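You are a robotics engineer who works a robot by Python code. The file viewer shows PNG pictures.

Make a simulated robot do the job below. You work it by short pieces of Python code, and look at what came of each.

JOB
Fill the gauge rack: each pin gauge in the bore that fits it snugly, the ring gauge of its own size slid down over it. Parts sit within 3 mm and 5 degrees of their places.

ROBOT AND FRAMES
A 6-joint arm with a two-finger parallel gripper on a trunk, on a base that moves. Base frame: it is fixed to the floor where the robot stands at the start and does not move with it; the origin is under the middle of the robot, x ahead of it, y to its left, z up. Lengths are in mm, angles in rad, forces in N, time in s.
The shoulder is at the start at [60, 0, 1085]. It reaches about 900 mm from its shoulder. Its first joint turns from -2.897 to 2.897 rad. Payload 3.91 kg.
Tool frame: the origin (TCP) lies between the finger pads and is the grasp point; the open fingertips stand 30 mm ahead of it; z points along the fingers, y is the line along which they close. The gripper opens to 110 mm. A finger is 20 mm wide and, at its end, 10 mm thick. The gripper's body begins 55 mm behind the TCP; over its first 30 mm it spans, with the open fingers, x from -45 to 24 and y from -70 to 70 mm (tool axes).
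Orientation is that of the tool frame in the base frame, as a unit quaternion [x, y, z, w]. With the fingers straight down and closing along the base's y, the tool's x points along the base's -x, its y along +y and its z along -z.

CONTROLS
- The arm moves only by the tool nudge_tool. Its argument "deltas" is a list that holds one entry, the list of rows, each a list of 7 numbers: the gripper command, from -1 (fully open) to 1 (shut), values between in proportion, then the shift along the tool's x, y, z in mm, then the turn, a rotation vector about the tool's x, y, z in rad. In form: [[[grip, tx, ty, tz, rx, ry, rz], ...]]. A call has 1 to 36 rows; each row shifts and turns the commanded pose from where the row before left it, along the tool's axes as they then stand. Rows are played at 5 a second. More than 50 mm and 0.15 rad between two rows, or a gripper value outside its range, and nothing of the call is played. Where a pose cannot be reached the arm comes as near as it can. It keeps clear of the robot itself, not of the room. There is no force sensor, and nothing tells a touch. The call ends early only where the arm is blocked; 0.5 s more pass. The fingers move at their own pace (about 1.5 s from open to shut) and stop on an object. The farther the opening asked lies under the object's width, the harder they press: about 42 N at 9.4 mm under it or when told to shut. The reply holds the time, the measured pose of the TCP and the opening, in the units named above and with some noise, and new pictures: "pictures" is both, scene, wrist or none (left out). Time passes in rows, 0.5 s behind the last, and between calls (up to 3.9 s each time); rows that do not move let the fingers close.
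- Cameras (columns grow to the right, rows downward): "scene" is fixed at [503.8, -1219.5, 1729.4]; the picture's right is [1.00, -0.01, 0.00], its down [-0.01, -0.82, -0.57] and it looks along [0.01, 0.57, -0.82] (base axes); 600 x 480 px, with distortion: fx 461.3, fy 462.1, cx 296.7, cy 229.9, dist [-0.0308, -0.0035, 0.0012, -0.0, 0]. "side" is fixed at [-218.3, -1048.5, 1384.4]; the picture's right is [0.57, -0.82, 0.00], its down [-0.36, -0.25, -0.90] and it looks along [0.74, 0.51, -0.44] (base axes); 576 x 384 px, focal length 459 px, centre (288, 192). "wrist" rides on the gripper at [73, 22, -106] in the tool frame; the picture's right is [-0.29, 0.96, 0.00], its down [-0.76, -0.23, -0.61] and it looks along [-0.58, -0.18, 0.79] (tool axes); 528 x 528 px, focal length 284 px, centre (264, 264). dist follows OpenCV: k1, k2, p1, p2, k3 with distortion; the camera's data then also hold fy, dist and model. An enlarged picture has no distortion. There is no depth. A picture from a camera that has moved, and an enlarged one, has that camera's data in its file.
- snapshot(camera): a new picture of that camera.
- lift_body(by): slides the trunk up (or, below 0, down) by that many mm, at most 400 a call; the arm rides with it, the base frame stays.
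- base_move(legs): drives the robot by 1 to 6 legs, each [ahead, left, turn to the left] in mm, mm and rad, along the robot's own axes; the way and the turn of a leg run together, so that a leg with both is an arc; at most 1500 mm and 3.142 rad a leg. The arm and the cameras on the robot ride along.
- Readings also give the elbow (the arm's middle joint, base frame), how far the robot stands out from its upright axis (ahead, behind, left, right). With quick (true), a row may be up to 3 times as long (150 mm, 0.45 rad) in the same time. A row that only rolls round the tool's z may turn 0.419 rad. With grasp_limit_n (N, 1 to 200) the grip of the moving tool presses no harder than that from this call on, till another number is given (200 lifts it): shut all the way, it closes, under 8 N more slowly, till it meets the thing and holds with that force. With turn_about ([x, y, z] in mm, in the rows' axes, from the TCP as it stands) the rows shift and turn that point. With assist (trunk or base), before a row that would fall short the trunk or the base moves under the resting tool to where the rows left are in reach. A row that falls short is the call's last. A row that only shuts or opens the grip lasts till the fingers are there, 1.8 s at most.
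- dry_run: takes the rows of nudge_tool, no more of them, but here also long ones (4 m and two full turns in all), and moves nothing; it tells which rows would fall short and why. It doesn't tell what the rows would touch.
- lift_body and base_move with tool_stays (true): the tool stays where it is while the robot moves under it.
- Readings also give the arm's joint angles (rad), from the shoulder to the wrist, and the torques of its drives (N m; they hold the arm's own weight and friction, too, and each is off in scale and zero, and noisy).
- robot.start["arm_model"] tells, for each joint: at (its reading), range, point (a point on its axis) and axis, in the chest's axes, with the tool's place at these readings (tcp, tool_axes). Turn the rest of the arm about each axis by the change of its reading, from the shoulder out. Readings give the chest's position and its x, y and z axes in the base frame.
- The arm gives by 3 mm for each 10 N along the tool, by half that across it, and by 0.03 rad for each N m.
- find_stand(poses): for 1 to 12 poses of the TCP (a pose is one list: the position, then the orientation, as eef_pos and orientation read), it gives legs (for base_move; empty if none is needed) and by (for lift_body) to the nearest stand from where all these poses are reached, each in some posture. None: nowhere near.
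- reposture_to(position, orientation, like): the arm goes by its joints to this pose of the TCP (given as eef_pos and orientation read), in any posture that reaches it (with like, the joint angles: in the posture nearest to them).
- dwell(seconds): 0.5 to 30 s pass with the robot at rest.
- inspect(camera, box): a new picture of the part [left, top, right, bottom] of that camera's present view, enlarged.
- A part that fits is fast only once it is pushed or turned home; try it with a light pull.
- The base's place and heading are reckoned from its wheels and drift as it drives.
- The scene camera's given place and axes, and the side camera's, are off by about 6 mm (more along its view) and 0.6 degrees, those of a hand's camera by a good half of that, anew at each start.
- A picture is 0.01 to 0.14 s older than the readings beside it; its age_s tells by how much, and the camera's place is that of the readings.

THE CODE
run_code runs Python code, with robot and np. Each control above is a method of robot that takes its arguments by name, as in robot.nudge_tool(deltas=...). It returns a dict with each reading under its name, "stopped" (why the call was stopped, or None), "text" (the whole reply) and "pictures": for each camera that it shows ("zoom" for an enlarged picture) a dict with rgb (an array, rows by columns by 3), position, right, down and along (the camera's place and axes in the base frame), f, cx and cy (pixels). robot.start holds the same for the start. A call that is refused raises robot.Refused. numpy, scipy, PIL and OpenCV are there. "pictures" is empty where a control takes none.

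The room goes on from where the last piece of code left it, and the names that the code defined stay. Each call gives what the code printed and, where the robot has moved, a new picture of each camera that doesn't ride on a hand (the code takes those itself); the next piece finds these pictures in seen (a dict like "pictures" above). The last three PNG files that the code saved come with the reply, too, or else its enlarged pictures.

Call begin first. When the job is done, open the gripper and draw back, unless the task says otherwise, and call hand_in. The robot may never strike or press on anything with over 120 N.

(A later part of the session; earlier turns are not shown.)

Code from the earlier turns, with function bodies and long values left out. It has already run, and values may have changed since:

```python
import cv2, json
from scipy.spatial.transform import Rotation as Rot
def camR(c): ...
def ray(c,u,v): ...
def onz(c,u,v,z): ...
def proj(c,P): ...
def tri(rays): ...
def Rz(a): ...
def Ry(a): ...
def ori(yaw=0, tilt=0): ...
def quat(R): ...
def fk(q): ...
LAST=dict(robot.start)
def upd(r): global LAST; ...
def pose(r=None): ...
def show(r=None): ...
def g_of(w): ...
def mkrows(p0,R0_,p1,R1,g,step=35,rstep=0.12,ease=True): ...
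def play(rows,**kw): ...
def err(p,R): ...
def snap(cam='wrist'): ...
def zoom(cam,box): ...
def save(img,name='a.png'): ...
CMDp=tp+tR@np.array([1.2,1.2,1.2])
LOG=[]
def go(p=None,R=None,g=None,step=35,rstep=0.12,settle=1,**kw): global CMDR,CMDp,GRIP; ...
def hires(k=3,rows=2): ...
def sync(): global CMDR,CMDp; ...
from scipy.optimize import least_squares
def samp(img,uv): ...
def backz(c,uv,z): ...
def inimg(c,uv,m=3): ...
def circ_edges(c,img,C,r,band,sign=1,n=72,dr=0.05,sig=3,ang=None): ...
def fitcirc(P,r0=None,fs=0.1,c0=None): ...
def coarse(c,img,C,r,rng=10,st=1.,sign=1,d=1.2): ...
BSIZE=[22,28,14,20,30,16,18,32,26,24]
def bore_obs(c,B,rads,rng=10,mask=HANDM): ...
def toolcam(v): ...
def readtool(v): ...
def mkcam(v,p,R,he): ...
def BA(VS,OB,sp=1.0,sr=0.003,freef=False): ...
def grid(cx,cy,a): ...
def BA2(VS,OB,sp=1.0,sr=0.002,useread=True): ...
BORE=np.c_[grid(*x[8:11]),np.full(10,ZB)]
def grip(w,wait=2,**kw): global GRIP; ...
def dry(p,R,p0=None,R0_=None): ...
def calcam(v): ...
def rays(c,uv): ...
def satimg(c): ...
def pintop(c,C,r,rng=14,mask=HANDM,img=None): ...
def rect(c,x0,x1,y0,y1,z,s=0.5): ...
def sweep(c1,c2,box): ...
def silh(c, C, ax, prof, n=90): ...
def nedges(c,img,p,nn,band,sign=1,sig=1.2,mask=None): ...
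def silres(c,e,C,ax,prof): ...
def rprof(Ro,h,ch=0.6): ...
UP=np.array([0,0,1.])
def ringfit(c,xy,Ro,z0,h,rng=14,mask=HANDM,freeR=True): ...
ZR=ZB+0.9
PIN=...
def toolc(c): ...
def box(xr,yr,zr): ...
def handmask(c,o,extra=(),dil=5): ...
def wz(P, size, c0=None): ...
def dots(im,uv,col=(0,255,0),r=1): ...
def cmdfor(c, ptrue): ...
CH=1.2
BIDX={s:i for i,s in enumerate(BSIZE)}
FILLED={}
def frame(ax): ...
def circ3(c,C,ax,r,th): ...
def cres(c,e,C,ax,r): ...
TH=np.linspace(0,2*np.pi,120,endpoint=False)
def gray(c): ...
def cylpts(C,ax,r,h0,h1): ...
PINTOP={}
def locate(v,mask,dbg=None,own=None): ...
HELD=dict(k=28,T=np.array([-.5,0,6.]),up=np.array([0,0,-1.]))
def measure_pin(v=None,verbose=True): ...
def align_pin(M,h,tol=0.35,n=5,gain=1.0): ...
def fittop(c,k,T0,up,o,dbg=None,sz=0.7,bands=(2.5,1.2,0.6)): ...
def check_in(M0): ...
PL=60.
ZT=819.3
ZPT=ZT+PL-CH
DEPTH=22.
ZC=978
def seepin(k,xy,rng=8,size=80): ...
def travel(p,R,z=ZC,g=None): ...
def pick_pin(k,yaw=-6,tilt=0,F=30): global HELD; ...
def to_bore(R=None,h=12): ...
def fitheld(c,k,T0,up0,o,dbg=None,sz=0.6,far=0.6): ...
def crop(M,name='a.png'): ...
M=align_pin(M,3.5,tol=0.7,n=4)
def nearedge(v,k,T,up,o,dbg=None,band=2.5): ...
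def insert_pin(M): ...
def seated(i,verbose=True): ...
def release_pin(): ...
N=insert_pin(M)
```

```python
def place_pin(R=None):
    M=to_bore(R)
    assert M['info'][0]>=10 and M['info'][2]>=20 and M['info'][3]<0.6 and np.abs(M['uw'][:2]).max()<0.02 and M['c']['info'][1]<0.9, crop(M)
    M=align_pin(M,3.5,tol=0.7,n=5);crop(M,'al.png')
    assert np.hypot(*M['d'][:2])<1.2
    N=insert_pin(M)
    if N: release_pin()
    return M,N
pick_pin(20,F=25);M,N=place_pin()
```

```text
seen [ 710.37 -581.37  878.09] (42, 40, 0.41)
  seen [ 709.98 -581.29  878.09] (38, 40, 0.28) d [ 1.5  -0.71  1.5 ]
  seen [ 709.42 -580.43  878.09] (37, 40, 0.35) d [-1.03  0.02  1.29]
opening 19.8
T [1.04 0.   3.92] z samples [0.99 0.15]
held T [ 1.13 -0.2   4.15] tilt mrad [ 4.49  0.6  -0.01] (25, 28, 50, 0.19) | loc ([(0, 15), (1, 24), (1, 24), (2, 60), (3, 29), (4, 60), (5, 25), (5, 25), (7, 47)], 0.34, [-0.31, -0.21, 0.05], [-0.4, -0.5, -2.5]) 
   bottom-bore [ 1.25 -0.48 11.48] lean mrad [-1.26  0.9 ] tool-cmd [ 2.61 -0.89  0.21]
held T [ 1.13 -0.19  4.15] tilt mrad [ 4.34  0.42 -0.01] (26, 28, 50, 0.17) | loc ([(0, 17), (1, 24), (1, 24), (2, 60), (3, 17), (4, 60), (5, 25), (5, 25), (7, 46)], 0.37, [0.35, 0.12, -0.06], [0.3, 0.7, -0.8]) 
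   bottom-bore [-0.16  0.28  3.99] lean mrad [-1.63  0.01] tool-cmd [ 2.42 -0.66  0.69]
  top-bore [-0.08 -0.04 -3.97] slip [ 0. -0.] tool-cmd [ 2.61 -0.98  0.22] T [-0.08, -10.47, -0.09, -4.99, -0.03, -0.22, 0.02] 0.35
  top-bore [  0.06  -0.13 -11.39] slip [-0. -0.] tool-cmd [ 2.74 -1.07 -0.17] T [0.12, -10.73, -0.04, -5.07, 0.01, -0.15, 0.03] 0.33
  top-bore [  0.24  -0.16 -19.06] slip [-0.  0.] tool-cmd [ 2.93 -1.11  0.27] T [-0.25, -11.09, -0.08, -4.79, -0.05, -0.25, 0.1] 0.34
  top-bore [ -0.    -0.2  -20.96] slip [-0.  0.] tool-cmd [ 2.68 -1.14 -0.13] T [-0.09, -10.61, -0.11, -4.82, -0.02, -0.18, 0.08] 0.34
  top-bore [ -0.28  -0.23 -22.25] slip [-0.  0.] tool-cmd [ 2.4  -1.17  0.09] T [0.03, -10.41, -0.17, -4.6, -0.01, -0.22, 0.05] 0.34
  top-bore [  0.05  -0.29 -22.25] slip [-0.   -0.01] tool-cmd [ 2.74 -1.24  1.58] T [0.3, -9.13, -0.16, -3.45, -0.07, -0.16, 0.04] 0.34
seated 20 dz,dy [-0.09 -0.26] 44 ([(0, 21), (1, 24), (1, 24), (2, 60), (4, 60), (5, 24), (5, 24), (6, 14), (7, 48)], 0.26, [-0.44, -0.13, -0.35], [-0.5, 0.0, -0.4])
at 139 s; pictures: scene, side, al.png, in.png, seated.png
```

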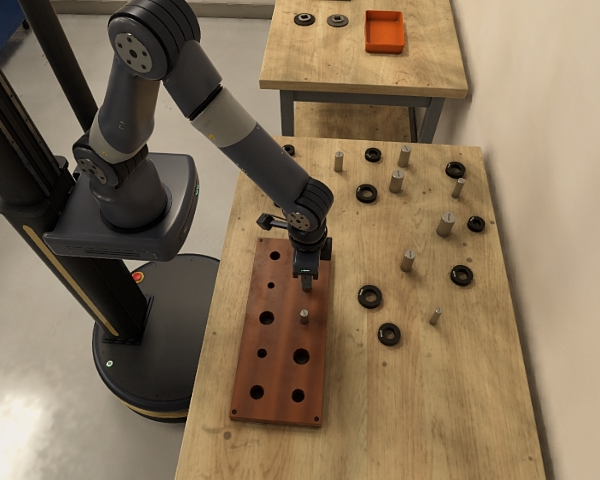

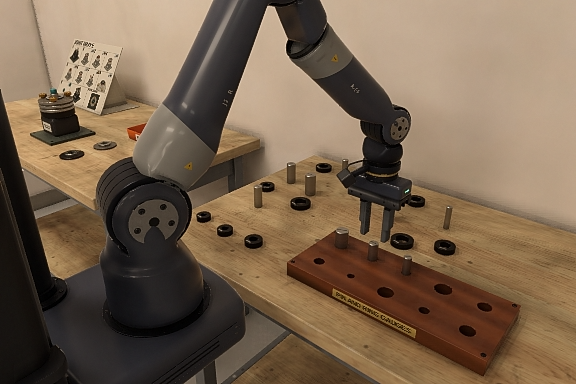

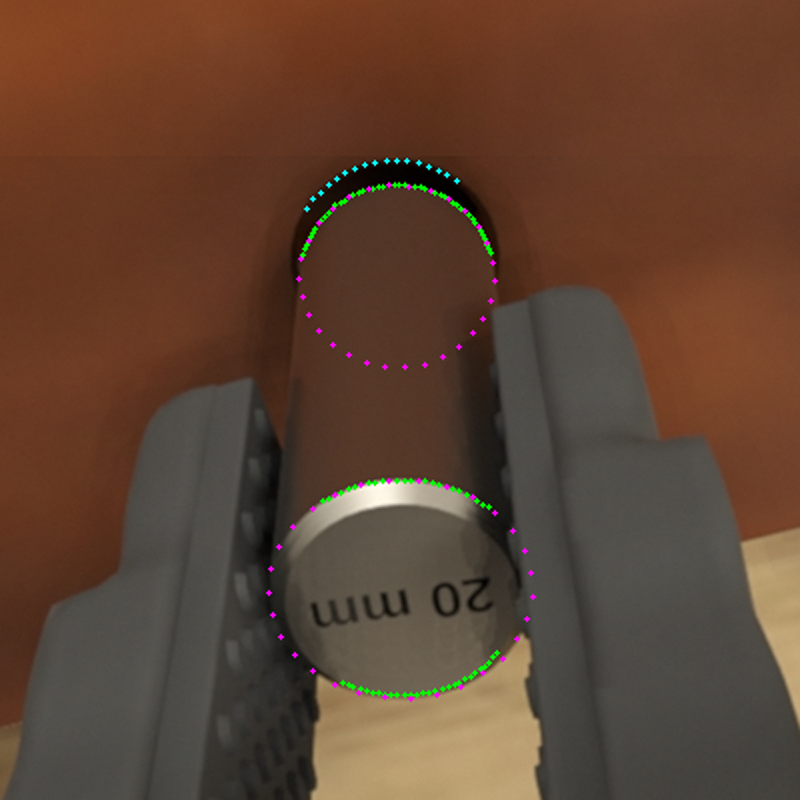

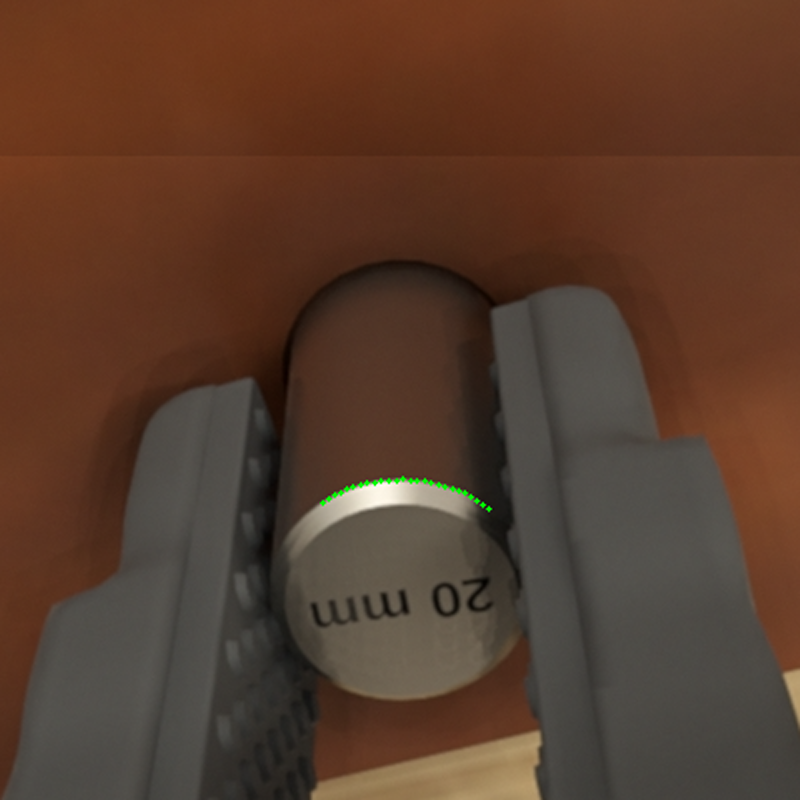

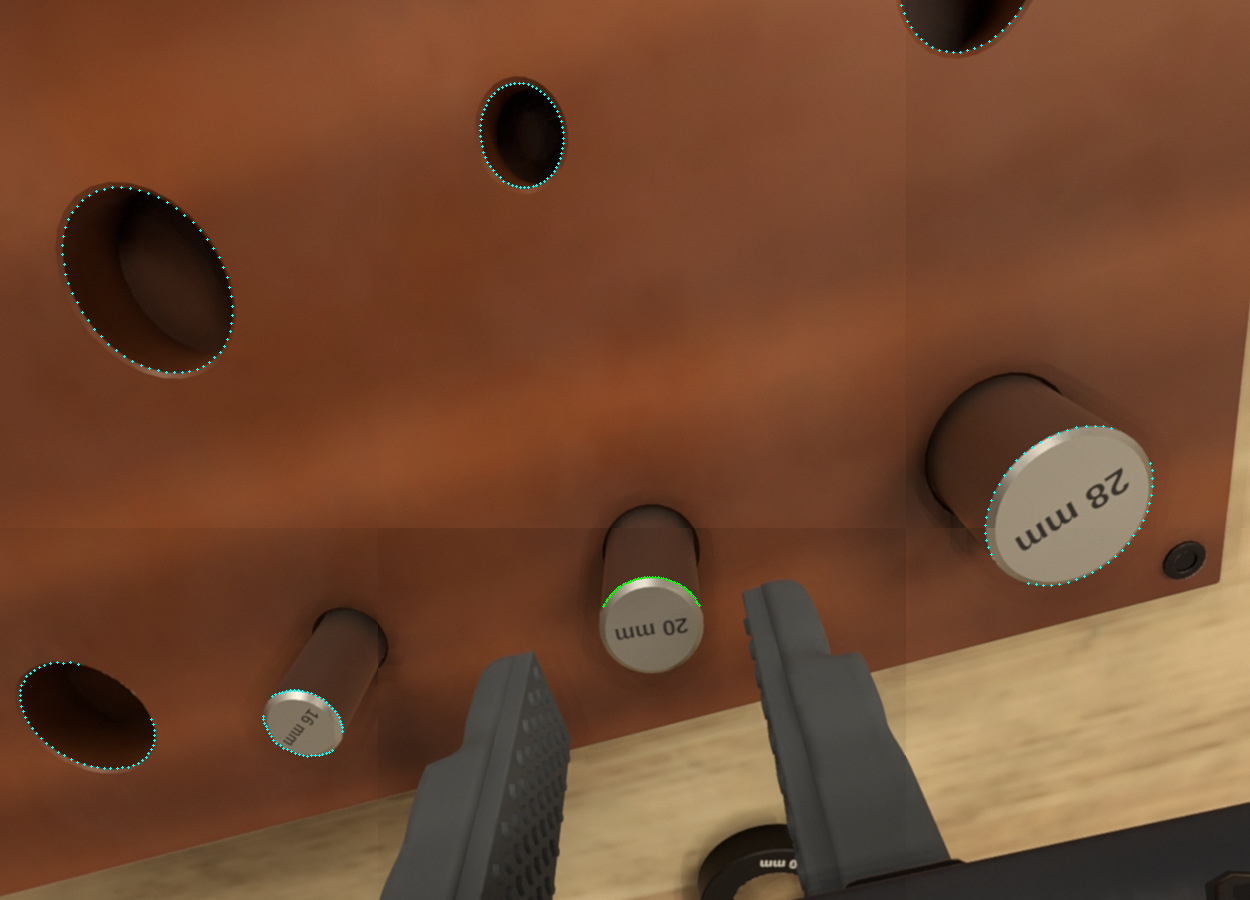

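```python
pick_pin(24,F=28);M,N=place_pin()
```

```text
seen [ 754.37 -688.11  878.09] (43, 40, 0.45)
  seen [ 753.49 -688.2   878.09] (38, 40, 0.16) d [-0.68 -0.05 -1.34]
opening 23.2
T [0.66 0.   6.55] z samples [0.88]
held T [ 0.35 -0.23  6.64] tilt mrad [-0.59  3.34 -0.01] (28, 30, 50, 0.14) | loc ([(6, 13), (7, 60), (8, 56), (9, 29)], 0.43, [0.37, -0.36, -0.68], [-0.5, 0.0, -1.2]) 
   bottom-bore [ 1.9   0.51 11.74] lean mrad [-3.6   0.27] tool-cmd [3.03 0.22 0.33]
held T [ 0.36 -0.23  6.63] tilt mrad [-0.45  3.19 -0.01] (28, 30, 50, 0.13) | loc ([(6, 12), (7, 60), (8, 56), (9, 21)], 0.44, [0.61, -0.89, -0.91], [-0.7, 0.0, -0.8]) 
   bottom-bore [ 0.72 -0.6   3.52] lean mrad [-4.11  0.35] tool-cmd [ 3.72 -0.38  0.34]
held T [ 0.36 -0.23  6.64] tilt mrad [-0.64  3.09 -0.01] (28, 30, 50, 0.14) | loc ([(6, 17), (7, 60), (8, 54)], 0.26, [0.83, -0.9, 0.15], [-0.2, -0.0, 0.8]) 
   bottom-bore [-0.83 -0.31  4.05] lean mrad [-4.13  0.68] tool-cmd [ 2.89 -0.67  0.9 ]
held T [ 0.36 -0.22  6.62] tilt mrad [-0.49  2.84 -0.01] (28, 30, 50, 0.15) | loc ([(6, 15), (7, 60), (8, 56), (9, 14)], 0.36, [0.76, 0.09, 0.23], [-0.2, -0.2, -0.1]) 
   bottom-bore [-0.09  0.15  3.61] lean mrad [-2.18  0.31] tool-cmd [ 2.93 -0.54  1.  ]
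  top-bore [-0.13  0.31 -4.31] slip [-0.   -0.01] tool-cmd [ 3.   -0.4   0.19] T [0.03, -14.02, 0.01, -6.19, 0.1, 0.13, 0.04] 0.23
  top-bore [ -0.24   0.21 -10.87] slip [-0.01 -0.01] tool-cmd [ 2.91 -0.49  0.33] T [-0.07, -13.89, -0.11, -6.26, -0.27, 0.15, 0.16] 0.33
  top-bore [ -0.42   0.13 -19.3 ] slip [-0.02 -0.01] tool-cmd [ 2.69 -0.57  0.54] T [-0.15, -13.96, -0.05, -6.16, -0.32, 0.46, 0.17] 0.3
  top-bore [  0.03  -0.33 -20.88] slip [-0.02 -0.01] tool-cmd [ 3.17 -1.05  0.45] T [-0.39, -14.12, -0.02, -7.27, -0.15, -0.23, 0.14] 0.28
  top-bore [ -0.08   0.   -22.42] slip [-0.01 -0.01] tool-cmd [ 3.08 -0.73  0.41] T [-0.34, -14.0, -0.04, -6.55, -0.02, -0.21, 0.09] 0.38
  top-bore [  0.2    0.33 -22.59] slip [-0.01 -0.01] tool-cmd [ 3.35 -0.38  1.74] T [-0.67, -13.1, 0.01, -6.17, 0.28, -0.23, 0.08] 0.33
seated 24 dz,dy [-0.29  0.14] 44 ([(6, 19), (7, 60), (8, 56)], 0.21, [0.18, 0.29, 0.44], [0.1, -0.1, -0.5])
at 162 s; pictures: scene, side, al.png, in.png, seated.png
```

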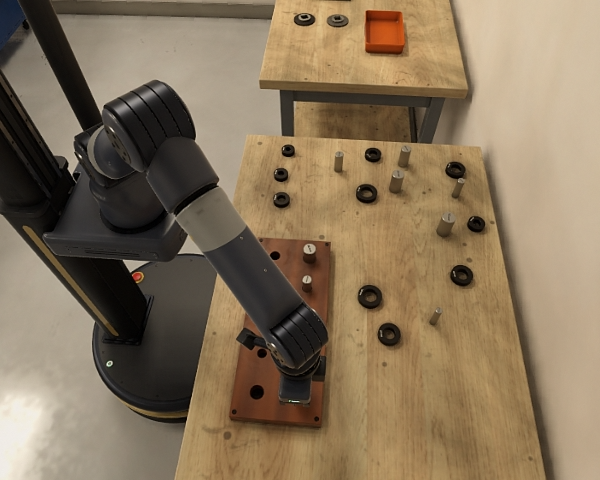

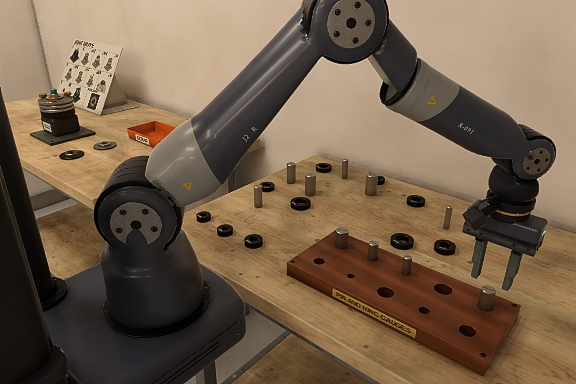

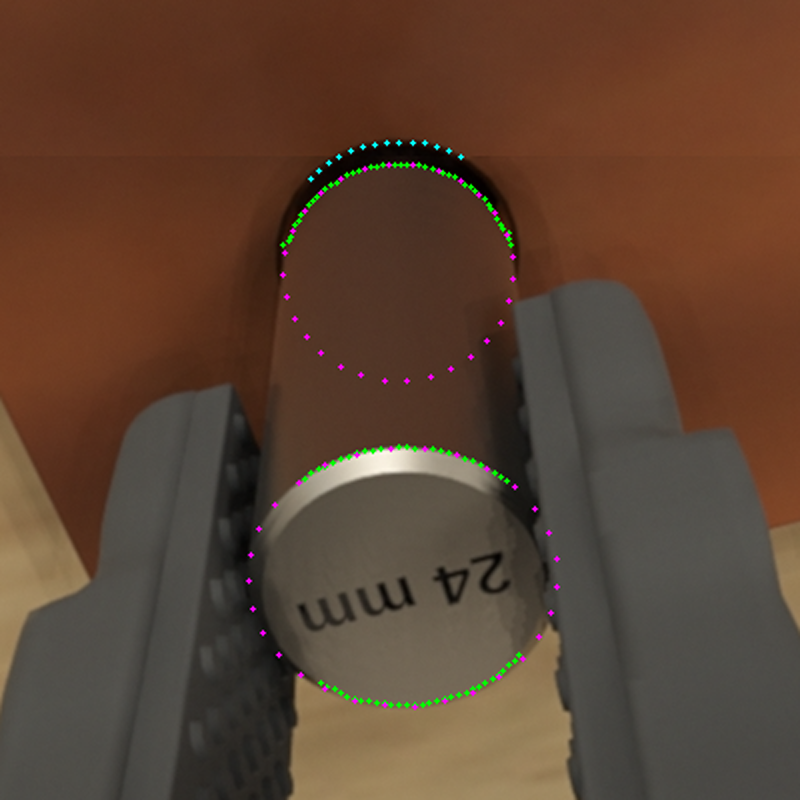

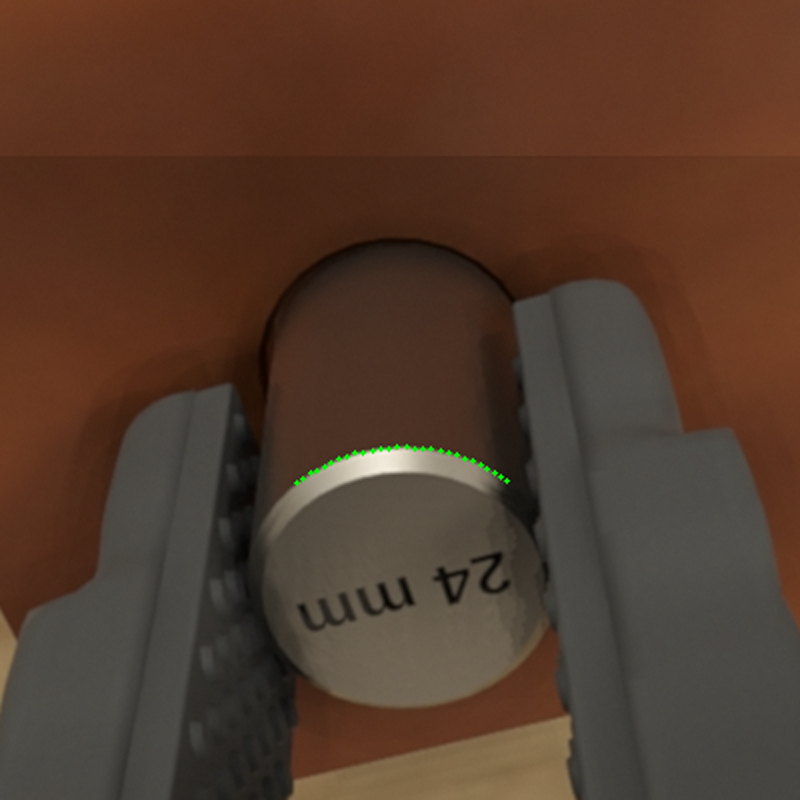

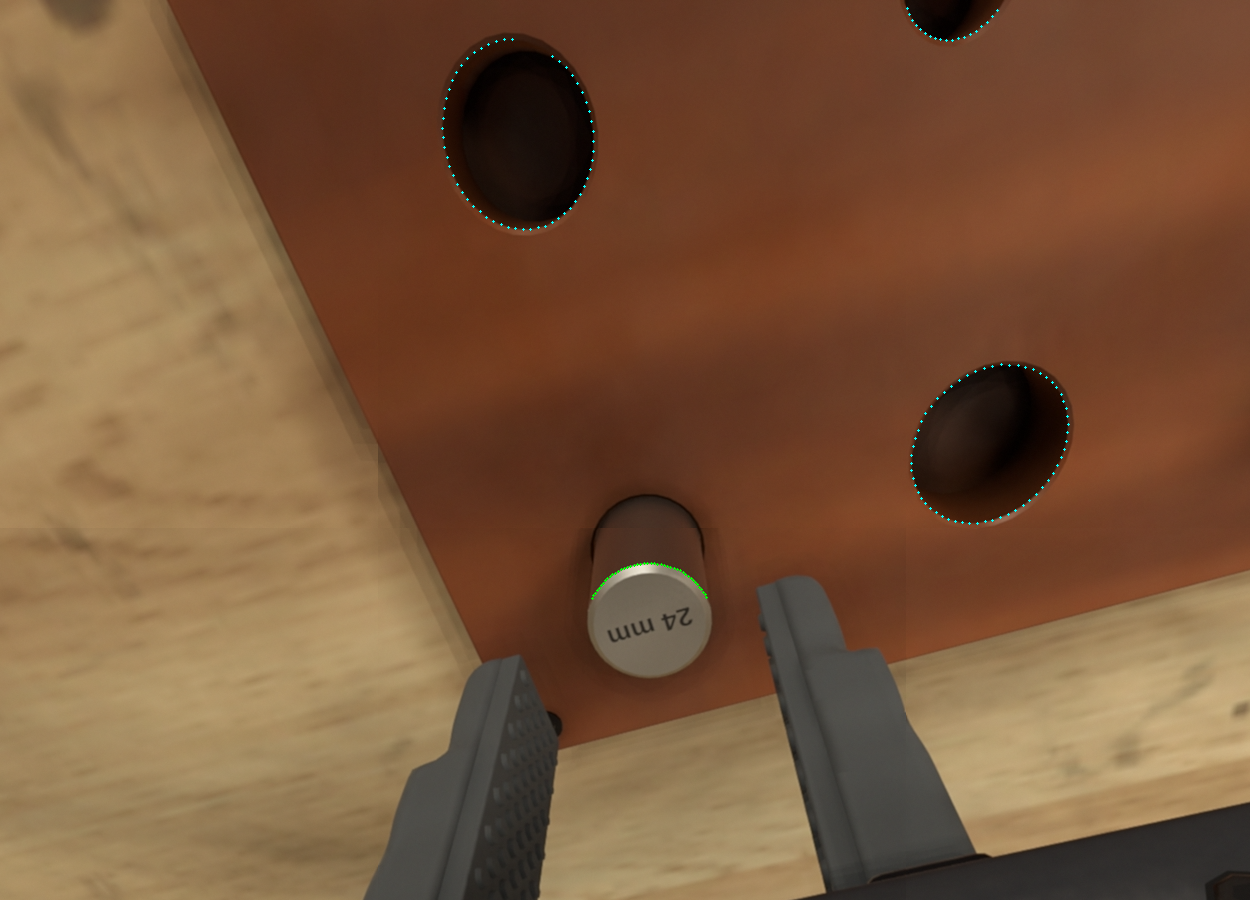

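```python
def ik(p,R,q0=None):
    ch=np.array(LAST['chest position']);A=np.array(LAST['chest axes']).T
    pl=A.T@(np.array(p)-ch);Rl=A.T@R;idx=[0,1,3,4,5,6]
    q=np.array([-np.arctan2(pl[1],pl[0]-60),.8,0,1.2,0,.8,0]) if q0 is None else np.array(q0,float)
    def f(x):
        qq=q.copy();qq[idx]=x;t,Rr,_=fk(qq);return np.r_[t-pl,200*Rot.from_matrix(Rr@Rl.T).as_rotvec()]
    s=least_squares(f,q[idx]);q[idx]=s.x;return q,round(float(np.linalg.norm(s.fun)),1)
for k,yaw,t in [(32,-3,15),(32,-3,18),(26,16,8),(14,-22,13),(18,6,32),(18,6,35)]:
    R=ori(yaw,t);p=np.r_[PIN[k],ZPT+CH-14]-R@[0,0,18.]
    print(k,t,'grasp',ik(p,R),'high',ik([p[0],p[1],ZC],R))
    for y2 in (-6,-30):
        R=ori(y2,t);p=np.r_[BORE[BIDX[k]][:2],ZR+24]-R@[0,0,18.];print('     bore yaw',y2,ik(p,R),ik([p[0],p[1],ZC],R))
def fittop(c,k,T0,up,o,dbg=None,sz=0.7,bands=(2.5,1.2,0.6)):
    ct=c;m=o;Bl=c['rgb'][...,2].astype(float);S=satimg(c);r=k/2;x=np.zeros(3)
    px=c['f']/np.linalg.norm(T0-c['position'])
    for band in bands:
        p,nn,w=circ3(ct,T0+x,up,r,TH)
        e1,g1=nedges(ct,Bl,p[w>.45],nn[w>.45],band*px,-1,mask=m)
        e2,g2=nedges(ct,S,p[w<-.5],nn[w<-.5],max(band,1)*px,1,mask=m)
        e1=e1[g1>2];e2=e2[g2>4]
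        f=lambda x:np.r_[cres(ct,e1,T0+x,up,r)/.15,np.minimum(cres(ct,e2,T0+x,up,r-.1),cres(ct,e2,T0+x+CH*up,up,r-CH))/.3,(x@up)/sz*3,x/30]
        s=least_squares(f,x,loss='cauchy',f_scale=max(1,band*1.5));x=s.x
    if dbg is not None:
        dots(dbg,e1);dots(dbg,e2)
    return T0+x,(len(e1),len(e2),round(float(np.median(np.abs(s.fun))),2))
```

```text
32 15 grasp (array([-0.06,  1.33,  0.  ,  0.51, -0.  ,  1.04,  0.01]), 0.0) high (array([-0.06,  1.21,  0.  ,  0.46, -0.  ,  1.21,  0.01]), 0.0)
     bore yaw -6 (array([ 0.72,  0.83,  0.  ,  1.55,  0.31,  0.59, -0.96]), 0.0) (array([ 0.72,  0.66,  0.  ,  1.51,  0.24,  0.78, -0.87]), 0.0)
     bore yaw -30 (array([ 0.67,  0.81,  0.  ,  1.59,  0.14,  0.49, -0.36]), 0.0) (array([ 0.67,  0.64,  0.  ,  1.55,  0.1 ,  0.7 , -0.32]), 0.0)
32 18 grasp (array([-0.06,  1.29,  0.  ,  0.6 , -0.  ,  0.93,  0.01]), 0.0) high (array([-0.06,  1.17,  0.  ,  0.56, -0.  ,  1.1 ,  0.01]), 0.0)
     bore yaw -6 (array([ 0.74,  0.82,  0.  ,  1.58,  0.41,  0.54, -1.07]), 0.0) (array([ 0.74,  0.65,  0.  ,  1.55,  0.31,  0.74, -0.94]), 0.0)
     bore yaw -30 (array([ 0.68,  0.8 ,  0.  ,  1.63,  0.2 ,  0.42, -0.42]), 0.0) (array([ 0.68,  0.62,  0.  ,  1.6 ,  0.14,  0.63, -0.36]), 0.0)
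26 8 grasp (array([-0.39,  1.29,  0.  ,  0.59, -0.  ,  1.13,  0.01]), 0.0) high (array([-0.39,  1.17,  0.  ,  0.53, -0.  ,  1.3 ,  0.01]), 0.0)
     bore yaw -6 (array([ 0.91,  0.85,  0.  ,  1.47,  0.16,  0.74, -1.02]), 0.0) (array([ 0.91,  0.69,  0.  ,  1.43,  0.14,  0.93, -0.99]), 0.0)
     bore yaw -30 (array([ 0.89,  0.84,  0.  ,  1.5 ,  0.1 ,  0.68, -0.54]), 0.0) (array([ 0.89,  0.68,  0.  ,  1.46,  0.08,  0.88, -0.52]), 0.0)
14 13 grasp (array([ 0.28,  1.29,  0.  ,  0.6 ,  0.  ,  1.03, -0.  ]), 0.0) high (array([ 0.28,  1.17,  0.  ,  0.54,  0.  ,  1.2 , -0.  ]), 0.0)
     bore yaw -6 (array([ 0.5 ,  0.6 ,  0.  ,  2.05,  0.36,  0.31, -0.83]), 0.0) (array([ 0.5 ,  0.35,  0.  ,  2.  ,  0.19,  0.59, -0.65]), 0.0)
     bore yaw -30 (array([ 0.44,  0.59,  0.  ,  2.06,  0.01,  0.26, -0.03]), 0.0) (array([ 0.44,  0.34,  0.  ,  2.02,  0.01,  0.55, -0.02]), 0.0)
18 32 grasp (array([-0.21,  1.37,  0.  ,  0.5 , -0.01,  0.7 ,  0.01]), 0.0) high (array([-0.21,  1.24,  0.  ,  0.48, -0.  ,  0.86,  0.01]), 0.0)
     bore yaw -6 (array([ 0.97,  0.75,  0.  ,  1.87,  1.22,  0.48, -2.07]), 0.0) (array([ 0.97,  0.52,  0.  ,  1.85,  0.87,  0.61, -1.66]), 0.0)
     bore yaw -30 (array([ 0.86,  0.71,  0.  ,  1.98, -1.31, -0.24,  0.92]), 0.0) (array([ 0.86,  0.46,  0.  ,  1.96,  0.85,  0.31, -1.21]), 0.0)
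18 35 grasp (array([-0.21,  1.35,  0.  ,  0.58, -0.01,  0.6 ,  0.01]), 0.0) high (array([-0.21,  1.21,  0.  ,  0.57, -0.01,  0.76,  0.01]), 0.0)
     bore yaw -6 (array([ 0.99,  0.76,  0.  ,  1.89,  1.35,  0.51, -2.22]), 0.0) (array([ 0.99,  0.53,  0.  ,  1.88,  0.99,  0.61, -1.78]), 0.0)
     bore yaw -30 (array([ 0.88,  0.72,  0.  ,  2.  , -1.06, -0.29,  0.66]), 0.0) (array([ 0.88,  0.46,  0.  ,  1.99,  1.12,  0.28, -1.48]), 0.0)
at 162 s; pictures: none, as the robot has not moved
```

```python
pick_pin(32,yaw=-4,tilt=17,F=38);M=to_bore();save(M['dbg'][0:950,150:1400])
```

```text
seen [ 859.15 -589.51  878.09] (42, 40, 0.32)
  seen [ 860.87 -589.73  878.12] (25, 40, 0.24) d [1.49 0.59 0.01]
  seen [ 859.25 -590.1   878.12] (27, 40, 0.29) d [ 0.51  0.04 -0.26]
opening 31.7
T [-4.16  0.    6.13] z samples [0.91 1.17]
held T [-3.82 -0.19  6.13] tilt mrad [ 0.43  0.35 -0.13] (25, 36, 50, 0.14) | loc ([(5, 25), (6, 28), (7, 28), (8, 60), (9, 25)], 0.43, [-0.31, -0.54, 0.88], [0.8, -0.0, -0.6]) 
   bottom-bore [ 1.47 -0.44 11.31] lean mrad [ 0.95 -2.56] tool-cmd [ 3.37 -1.07 -0.09]
at 181 s; pictures: scene, side, pick.png, a.png
```

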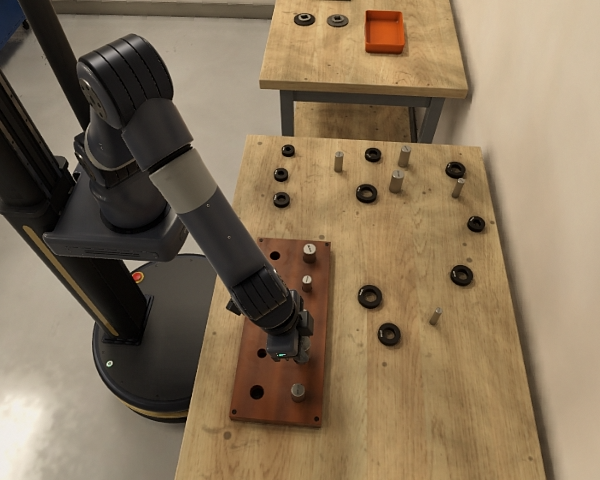

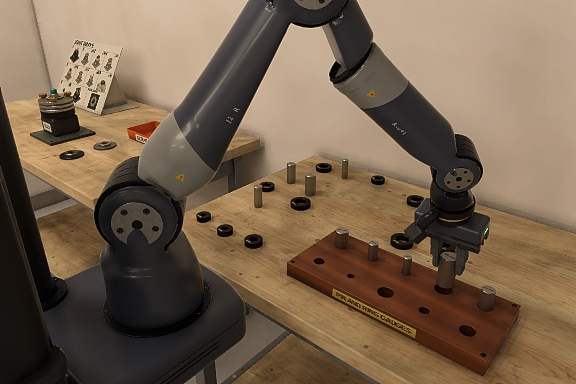

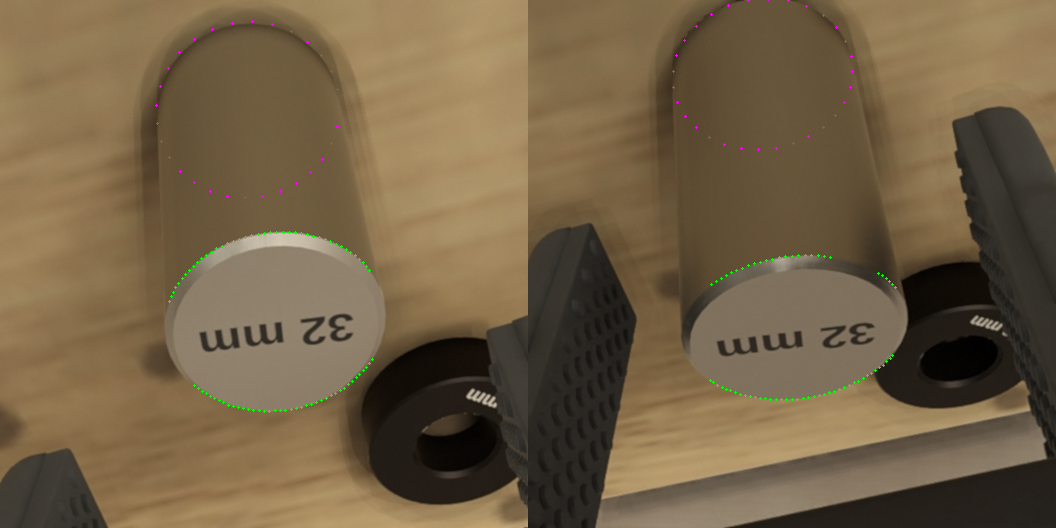

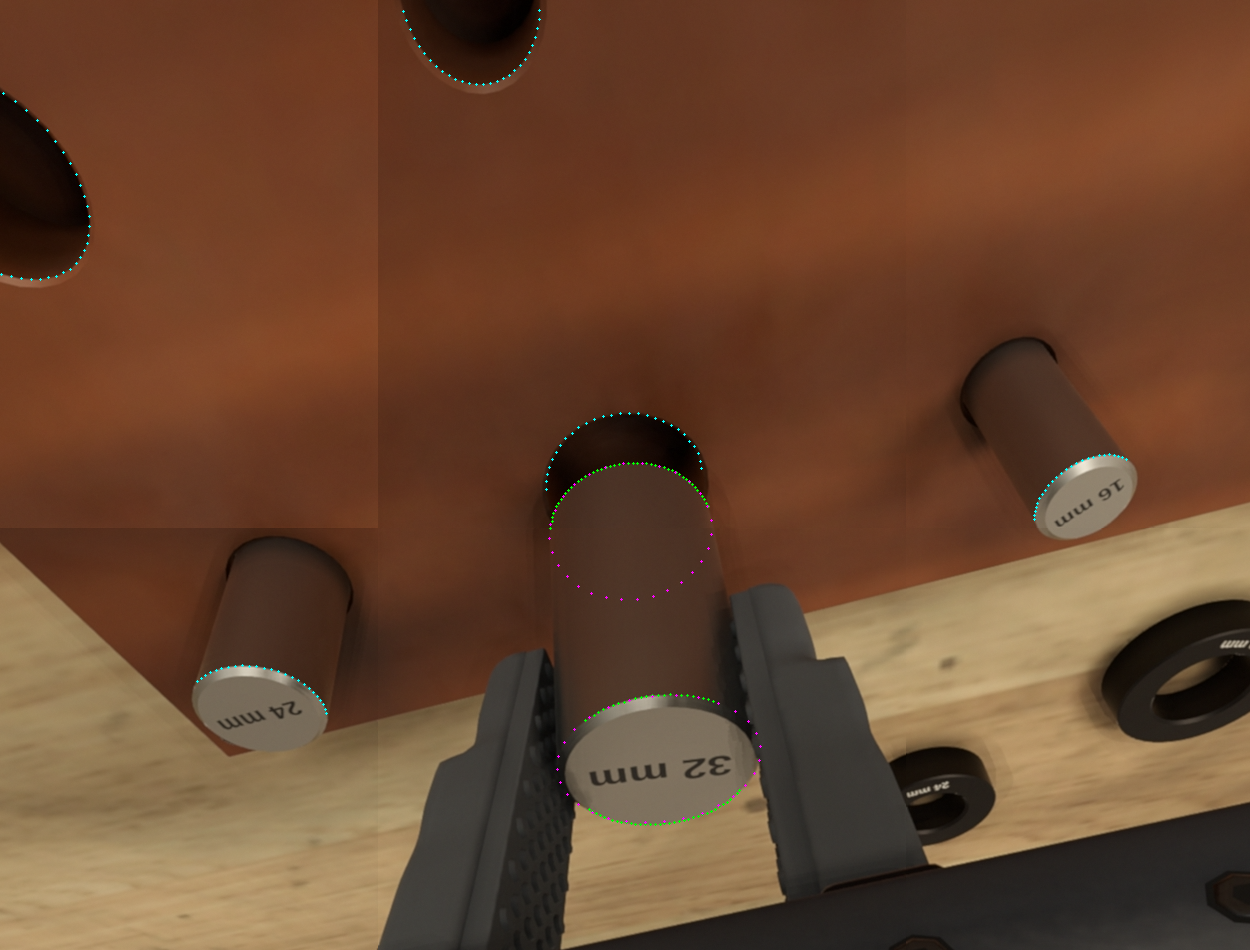

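```python
def finish_pin(M):
    assert M['info'][0]>=8 and M['info'][2]>=20 and M['info'][3]<0.6 and np.abs(M['uw'][:2]).max()<0.02 and M['c']['info'][1]<0.9, crop(M)
    M=align_pin(M,3.5,tol=0.7,n=5);crop(M,'al.png')
    assert np.hypot(*M['d'][:2])<1.2
    N=insert_pin(M)
    if N: release_pin()
    return M,N
M,N=finish_pin(M)
```

```text
held T [-3.8  -0.19  6.11] tilt mrad [ 0.53  0.31 -0.16] (25, 36, 50, 0.09) | loc ([(5, 25), (6, 32), (7, 23), (8, 53), (9, 25)], 0.47, [0.16, -0.91, 0.79], [0.9, -0.1, -0.3]) 
   bottom-bore [1.13 0.29 4.38] lean mrad [ 1.07 -2.02] tool-cmd [ 4.53 -0.74  0.78]
held T [-3.81 -0.2   6.12] tilt mrad [ 0.38  0.42 -0.12] (26, 36, 50, 0.12) | loc ([(5, 25), (6, 36), (7, 18), (8, 60), (9, 24)], 0.47, [-0.06, -1.0, -0.61], [0.9, -0.1, -0.9]) 
   bottom-bore [-0.94 -0.21  3.45] lean mrad [ 0.41 -2.52] tool-cmd [ 3.54 -0.98  0.74]
held T [-3.8  -0.2   6.09] tilt mrad [ 0.5   0.24 -0.15] (26, 36, 50, 0.15) | loc ([(5, 25), (6, 34), (7, 21), (8, 60), (9, 24)], 0.48, [-0.54, -0.6, 0.04], [1.4, -0.2, -1.5]) 
   bottom-bore [-0.3  -0.68  3.66] lean mrad [ 1.52 -2.77] tool-cmd [ 3.33 -1.66  0.88]
held T [-3.8  -0.2   6.12] tilt mrad [ 0.47  0.29 -0.14] (25, 36, 50, 0.12) | loc ([(5, 25), (6, 34), (7, 23), (8, 54), (9, 25)], 0.48, [-0.4, -0.3, -0.56], [1.0, 0.1, -1.7]) 
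   bottom-bore [0.27 0.23 3.4 ] lean mrad [-0.38 -2.81] tool-cmd [ 3.46 -1.44  0.79]
  top-bore [ 0.43  0.02 -3.84] slip [ 0.39 -2.66] tool-cmd [ 3.66 -1.48  0.07] T [-0.43, -12.37, -0.1, -6.65, 0.29, -0.55, 0.09] 0.47
  top-bore [  0.21   0.25 -10.28] slip [ 0.38 -2.64] tool-cmd [ 3.44 -1.25  0.8 ] T [-0.45, -11.99, -0.22, -5.79, 0.35, -0.34, 0.16] 0.36
  top-bore [ -0.07   0.24 -19.5 ] slip [ 0.37 -2.64] tool-cmd [ 3.15 -1.26  0.8 ] T [-0.51, -12.34, -0.16, -4.79, 0.39, 0.05, 0.1] 0.41
  top-bore [ -0.07   0.29 -20.83] slip [ 0.34 -2.66] tool-cmd [ 3.16 -1.21  1.  ] T [-0.42, -11.59, 0.01, -5.19, 0.2, 0.4, 0.2] 0.42
  top-bore [ -0.08   0.24 -21.5 ] slip [ 0.38 -2.64] tool-cmd [ 3.15 -1.26  1.8 ] T [-0.47, -11.66, -0.21, -5.02, 0.39, -0.02, 0.04] 0.34
  top-bore [ -0.09   0.26 -21.97] slip [ 0.38 -2.66] tool-cmd [ 3.14 -1.23  2.82] T [-0.31, -9.89, -0.05, -3.56, 0.15, 0.37, 0.07] 0.37
OFF [-4.28  0.72 -4.88] [-0.  0.  0.] t: 188.5
eef_pos: [505.5, -900.8, 893.1]
orientation: [0.035, 0.988, -0.005, 0.148]
opening: 31.7
joint angles: [0.731, 0.82, 0.0, 1.567, 0.382, 0.567, -1.065]
joint torques: [-0.05, -9.62, -0.02, -2.65, -0.1, 0.44, 0.14]
elbow: [305.7, -739.7, 1355.5]
joints allow a turn about the tool's z of: [4.014, -1.92]
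trunk travel left (down, up): [-525.0, 65.0]
robot x, y, heading: [82.4, -553.0, -0.104]
stands out: [485.0, 296.0, 296.0, 362.0]
chest position: [79.5, -553.3, 1084.7]
chest axes: [[0.9948, -0.1022, -0.0006], [0.1022, 0.9948, 0.0004], [0.0006, -0.0004, 1.0]]
Traceback (most recent call last):
  File "code37", line 9, in <module>
    M,N=finish_pin(M)
        ~~~~~~~~~~^^^
  File "code37", line 6, in finish_pin
    N=insert_pin(M)
  File "code32", line 17, in insert_pin
    go(CMDp+[0,0,-1.5],step=3);N=check_in(M);dh=N['d'][2]-h;h=N['d'][2]
    ~~^^^^^^^^^^^^^^^^^^^^^^^^
  File "code11", line 14, in go
    print('OFF',e,er,r['text']);raise RuntimeError('off')
                                ^^^^^^^^^^^^^^^^^^^^^^^^^
RuntimeError: off
at 189 s; pictures: scene, side, al.png
```

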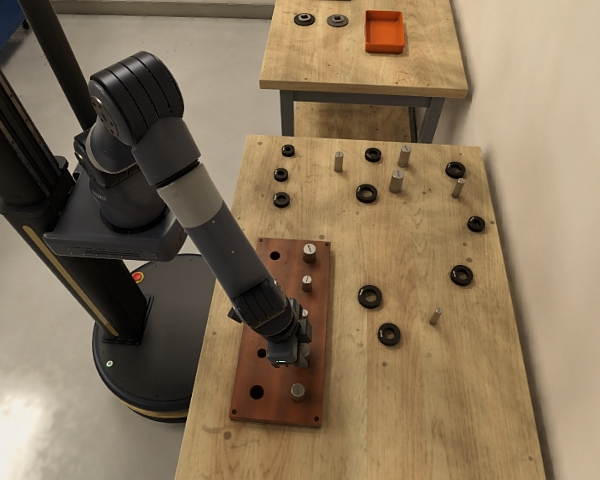

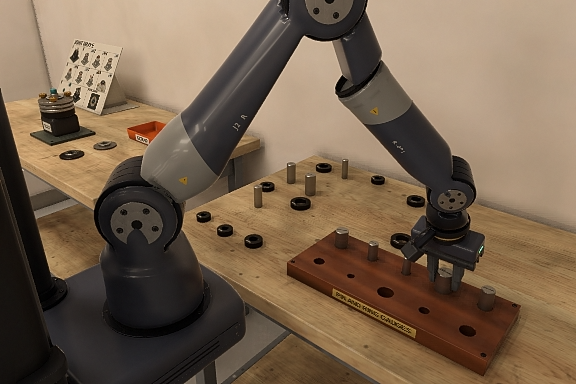

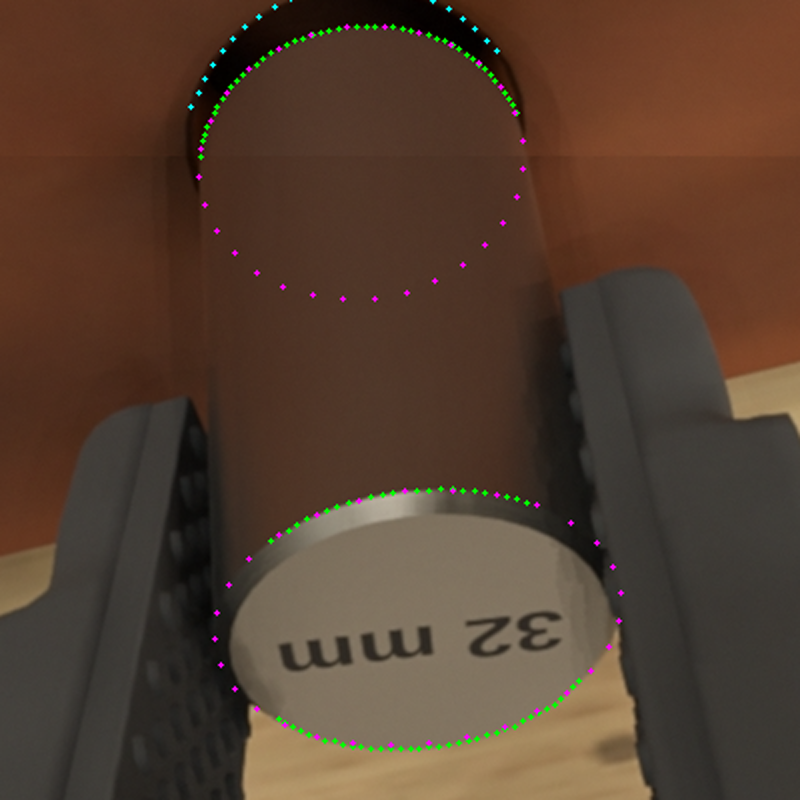

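```python
def nearedge(v,k,T,up,o,dbg=None,band=2.0):
    ct=toolc(v);m=handmask(v,o,dil=3);Bl=v['rgb'][...,2].astype(float);x=np.zeros(1)
    for b in (band,0.8):
        p,nn,w=circ3(ct,T+x[0]*up,up,k/2,TH)
        e,g=nedges(ct,Bl,p[w>.75],nn[w>.75],b*v['f']/150,-1,mask=m);e=e[g>2]
        x=least_squares(lambda x:np.r_[cres(ct,e,T+x[0]*up,up,k/2)/.15,x/5],x,loss='cauchy',f_scale=max(1,2*b)).x
    if dbg is not None: dots(dbg,e)
    return x
def insert_pin(M):
    h=M['d'][2];k=HELD['k'];off0=(M['c']['tool'][0]-CMDp)[2]
    for tgt in (-3.5,-11,-19.5):
        go(CMDp+[0,0,tgt-h],step=3);N=check_in(M);h=N['d'][2]
        if h>tgt+2.0 or abs(N['slip'])>1.2:
            print('STALL');crop(N);return None
    for i in range(4):
        go(CMDp+[0,0,-1.5],step=3);N=check_in(M);dh=N['d'][2]-h;h=N['d'][2]
        if (dh>-0.45 or N['off'][2]>off0+1.3) and h<-21.2: break
    crop(N,'in.png')
    return N if h<-21 else None
def rezero(c):
    # shift my record of the commanded pose onto the pose measured in free air
    global CMDp
    CMDp=CMDp+0.8*(c['tool'][0]-CMDp)
def seated(i,verbose=True):
    k=BSIZE[i];FILLED.setdefault(i,'pin');PINTOP.pop(i,None)
    v=hires();m=handmask(v,LAST['opening'],dil=4);dbg=v['rgb'].copy();c=locate(v,m,dbg)
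    Bl=v['rgb'][...,2].astype(float);x=np.zeros(2);T=np.r_[BORE[i][:2],ZR-DEPTH+PL-CH];yv=c['tool'][1][:,1]
    for b in (2.0,0.8):
        p,nn,w=circ3(c,T+x[0]*UP+x[1]*yv,UP,k/2,TH)
        e,g=nedges(c,Bl,p[w>.4],nn[w>.4],b*v['f']/150,-1,mask=m);e=e[g>2]
        x=least_squares(lambda x:np.r_[cres(c,e,T+x[0]*UP+x[1]*yv,UP,k/2)/.15,x/[5,.3]],x,loss='cauchy',f_scale=max(1,2*b)).x
    dots(dbg,e);PINTOP[i]=T+x[0]*UP+x[1]*yv;rezero(c)
    print('seated',k,'dz,dy',x,len(e),c['info']);return dbg,x
go(CMDp+[0,0,2]);N=check_in(M)
release_pin()
print(np.array([Rot.from_matrix(pose(l[2])[1]@l[1].T).as_rotvec() for l in LOG[-60:]]).mean(0)*1000)
```

```text
top-bore [  0.03   0.27 -22.37] slip [0.] tool-cmd [ 3.24 -1.23  2.32] T [-1.0, -10.91, -0.11, -4.77, 0.41, 0.26, 0.11] 0.4
seated 32 dz,dy [-0.44  0.28] 45 ([(5, 25), (5, 25), (6, 30), (8, 60), (9, 25)], 0.37, [-0.64, -0.49, -1.04], [-0.2, 0.7, 0.1])
[-1.84 -0.17 -1.23]
at 192 s; pictures: scene, side, seated.png
```

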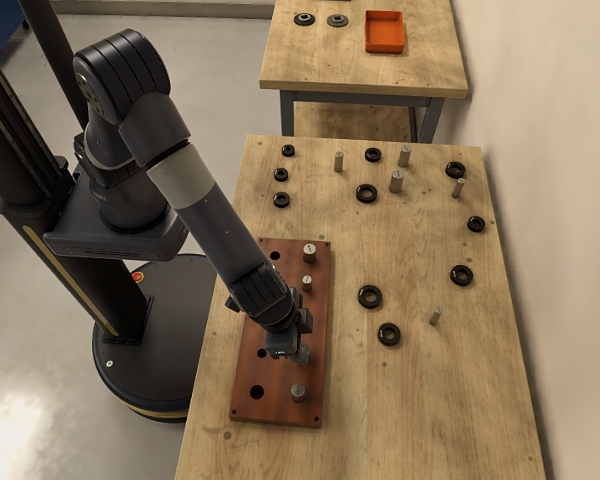

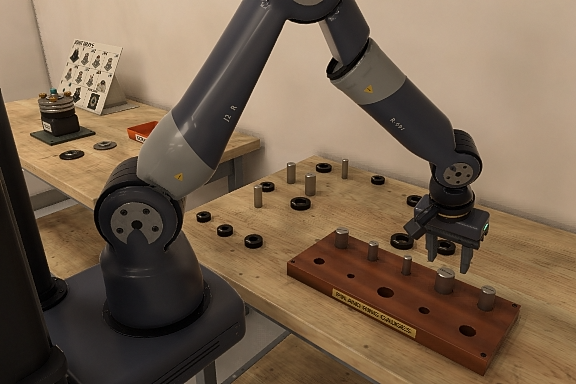

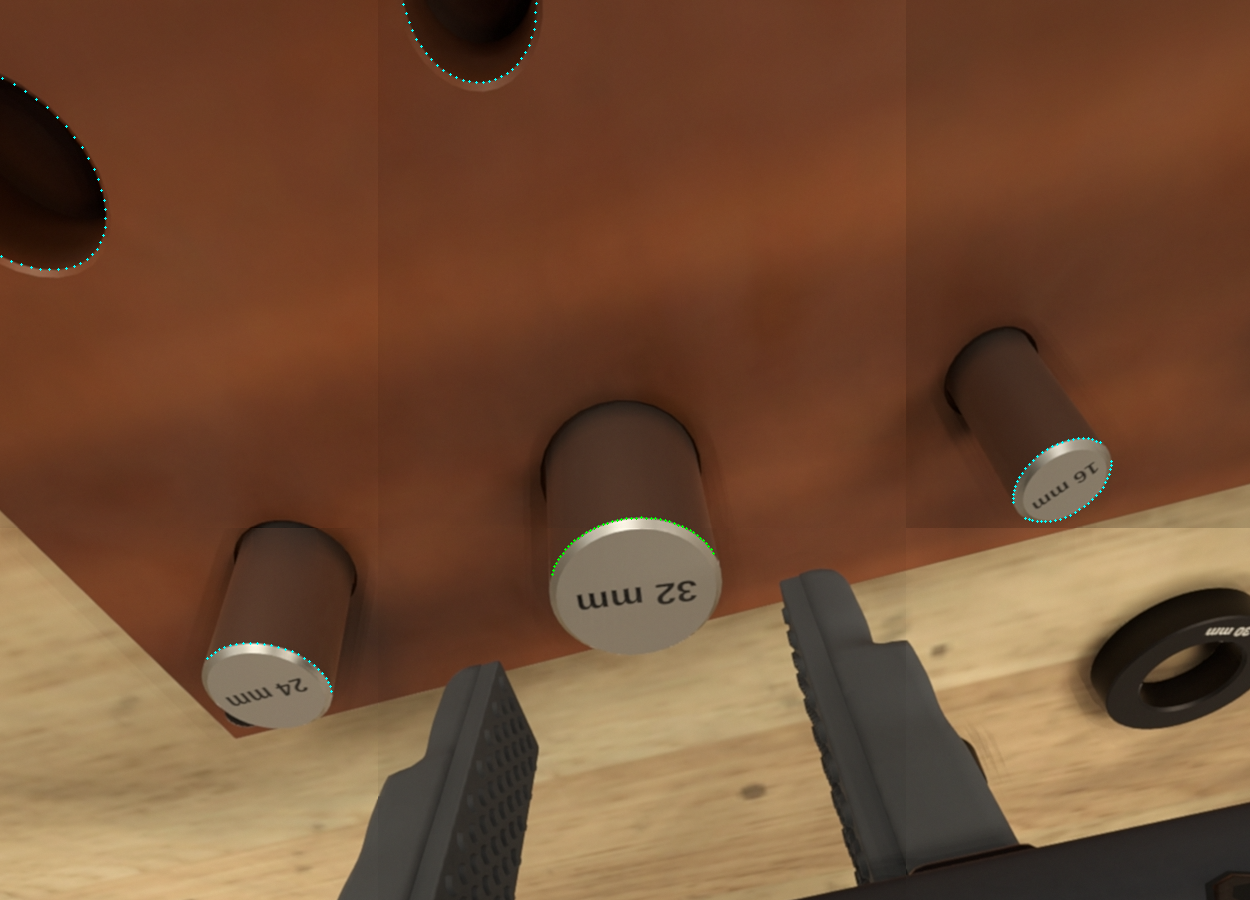

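```python
def to_bore(R=None,h=12):
    k=HELD['k'];R=HELD['R'] if R is None else R;i=BIDX[k]
    Bt=HELD['T']-HELD['up']*(PL-CH)
    travel(np.r_[BORE[i][:2],ZR+h]-R@Bt,R)
    return measure_pin()
pick_pin(14,yaw=-20,tilt=12,F=20);M=to_bore(ori(8,12));show();save(M['dbg'][0:950,150:1400])
```

```text
seen [ 790.42 -822.51  878.09] (42, 40, 0.26)
  seen [ 790.31 -823.27  878.1 ] (42, 40, 0.2) d [-0.28  1.32  1.58]
  seen [ 790.78 -822.51  878.1 ] (41, 40, 0.18) d [-0.67  0.1   0.49]
opening 13.8
T [-2.11  0.    4.87] z samples [0.26 0.25]
held T [-1.77 -0.22  4.85] tilt mrad [ 2.66 -0.09 -0.56] (15, 21, 51, 0.18) | loc ([(0, 60), (1, 24), (2, 37), (3, 13), (4, 60), (5, 24), (6, 46), (7, 24)], 0.5, [-0.01, -1.02, -0.66], [1.0, 1.0, -1.1]) 
   bottom-bore [ 0.02 -0.33 12.82] lean mrad [1.9  0.29] tool-cmd [ 0.41 -0.06  0.88]
t 207.8 pos [445.2, -742.3, 928.4] q [-0.067, 0.992, 0.005, 0.103] open 13.7 J [0.517, 0.508, 0.0, 2.004, 0.297, 0.496, -1.005] T [0.05, -7.68, -0.11, -4.53, 0.14, -0.21, 0.05] chest [79.0, -553.8, 1084.8] base [82.4, -553.0, -0.104]
at 208 s; pictures: scene, side, pick.png, a.png
```

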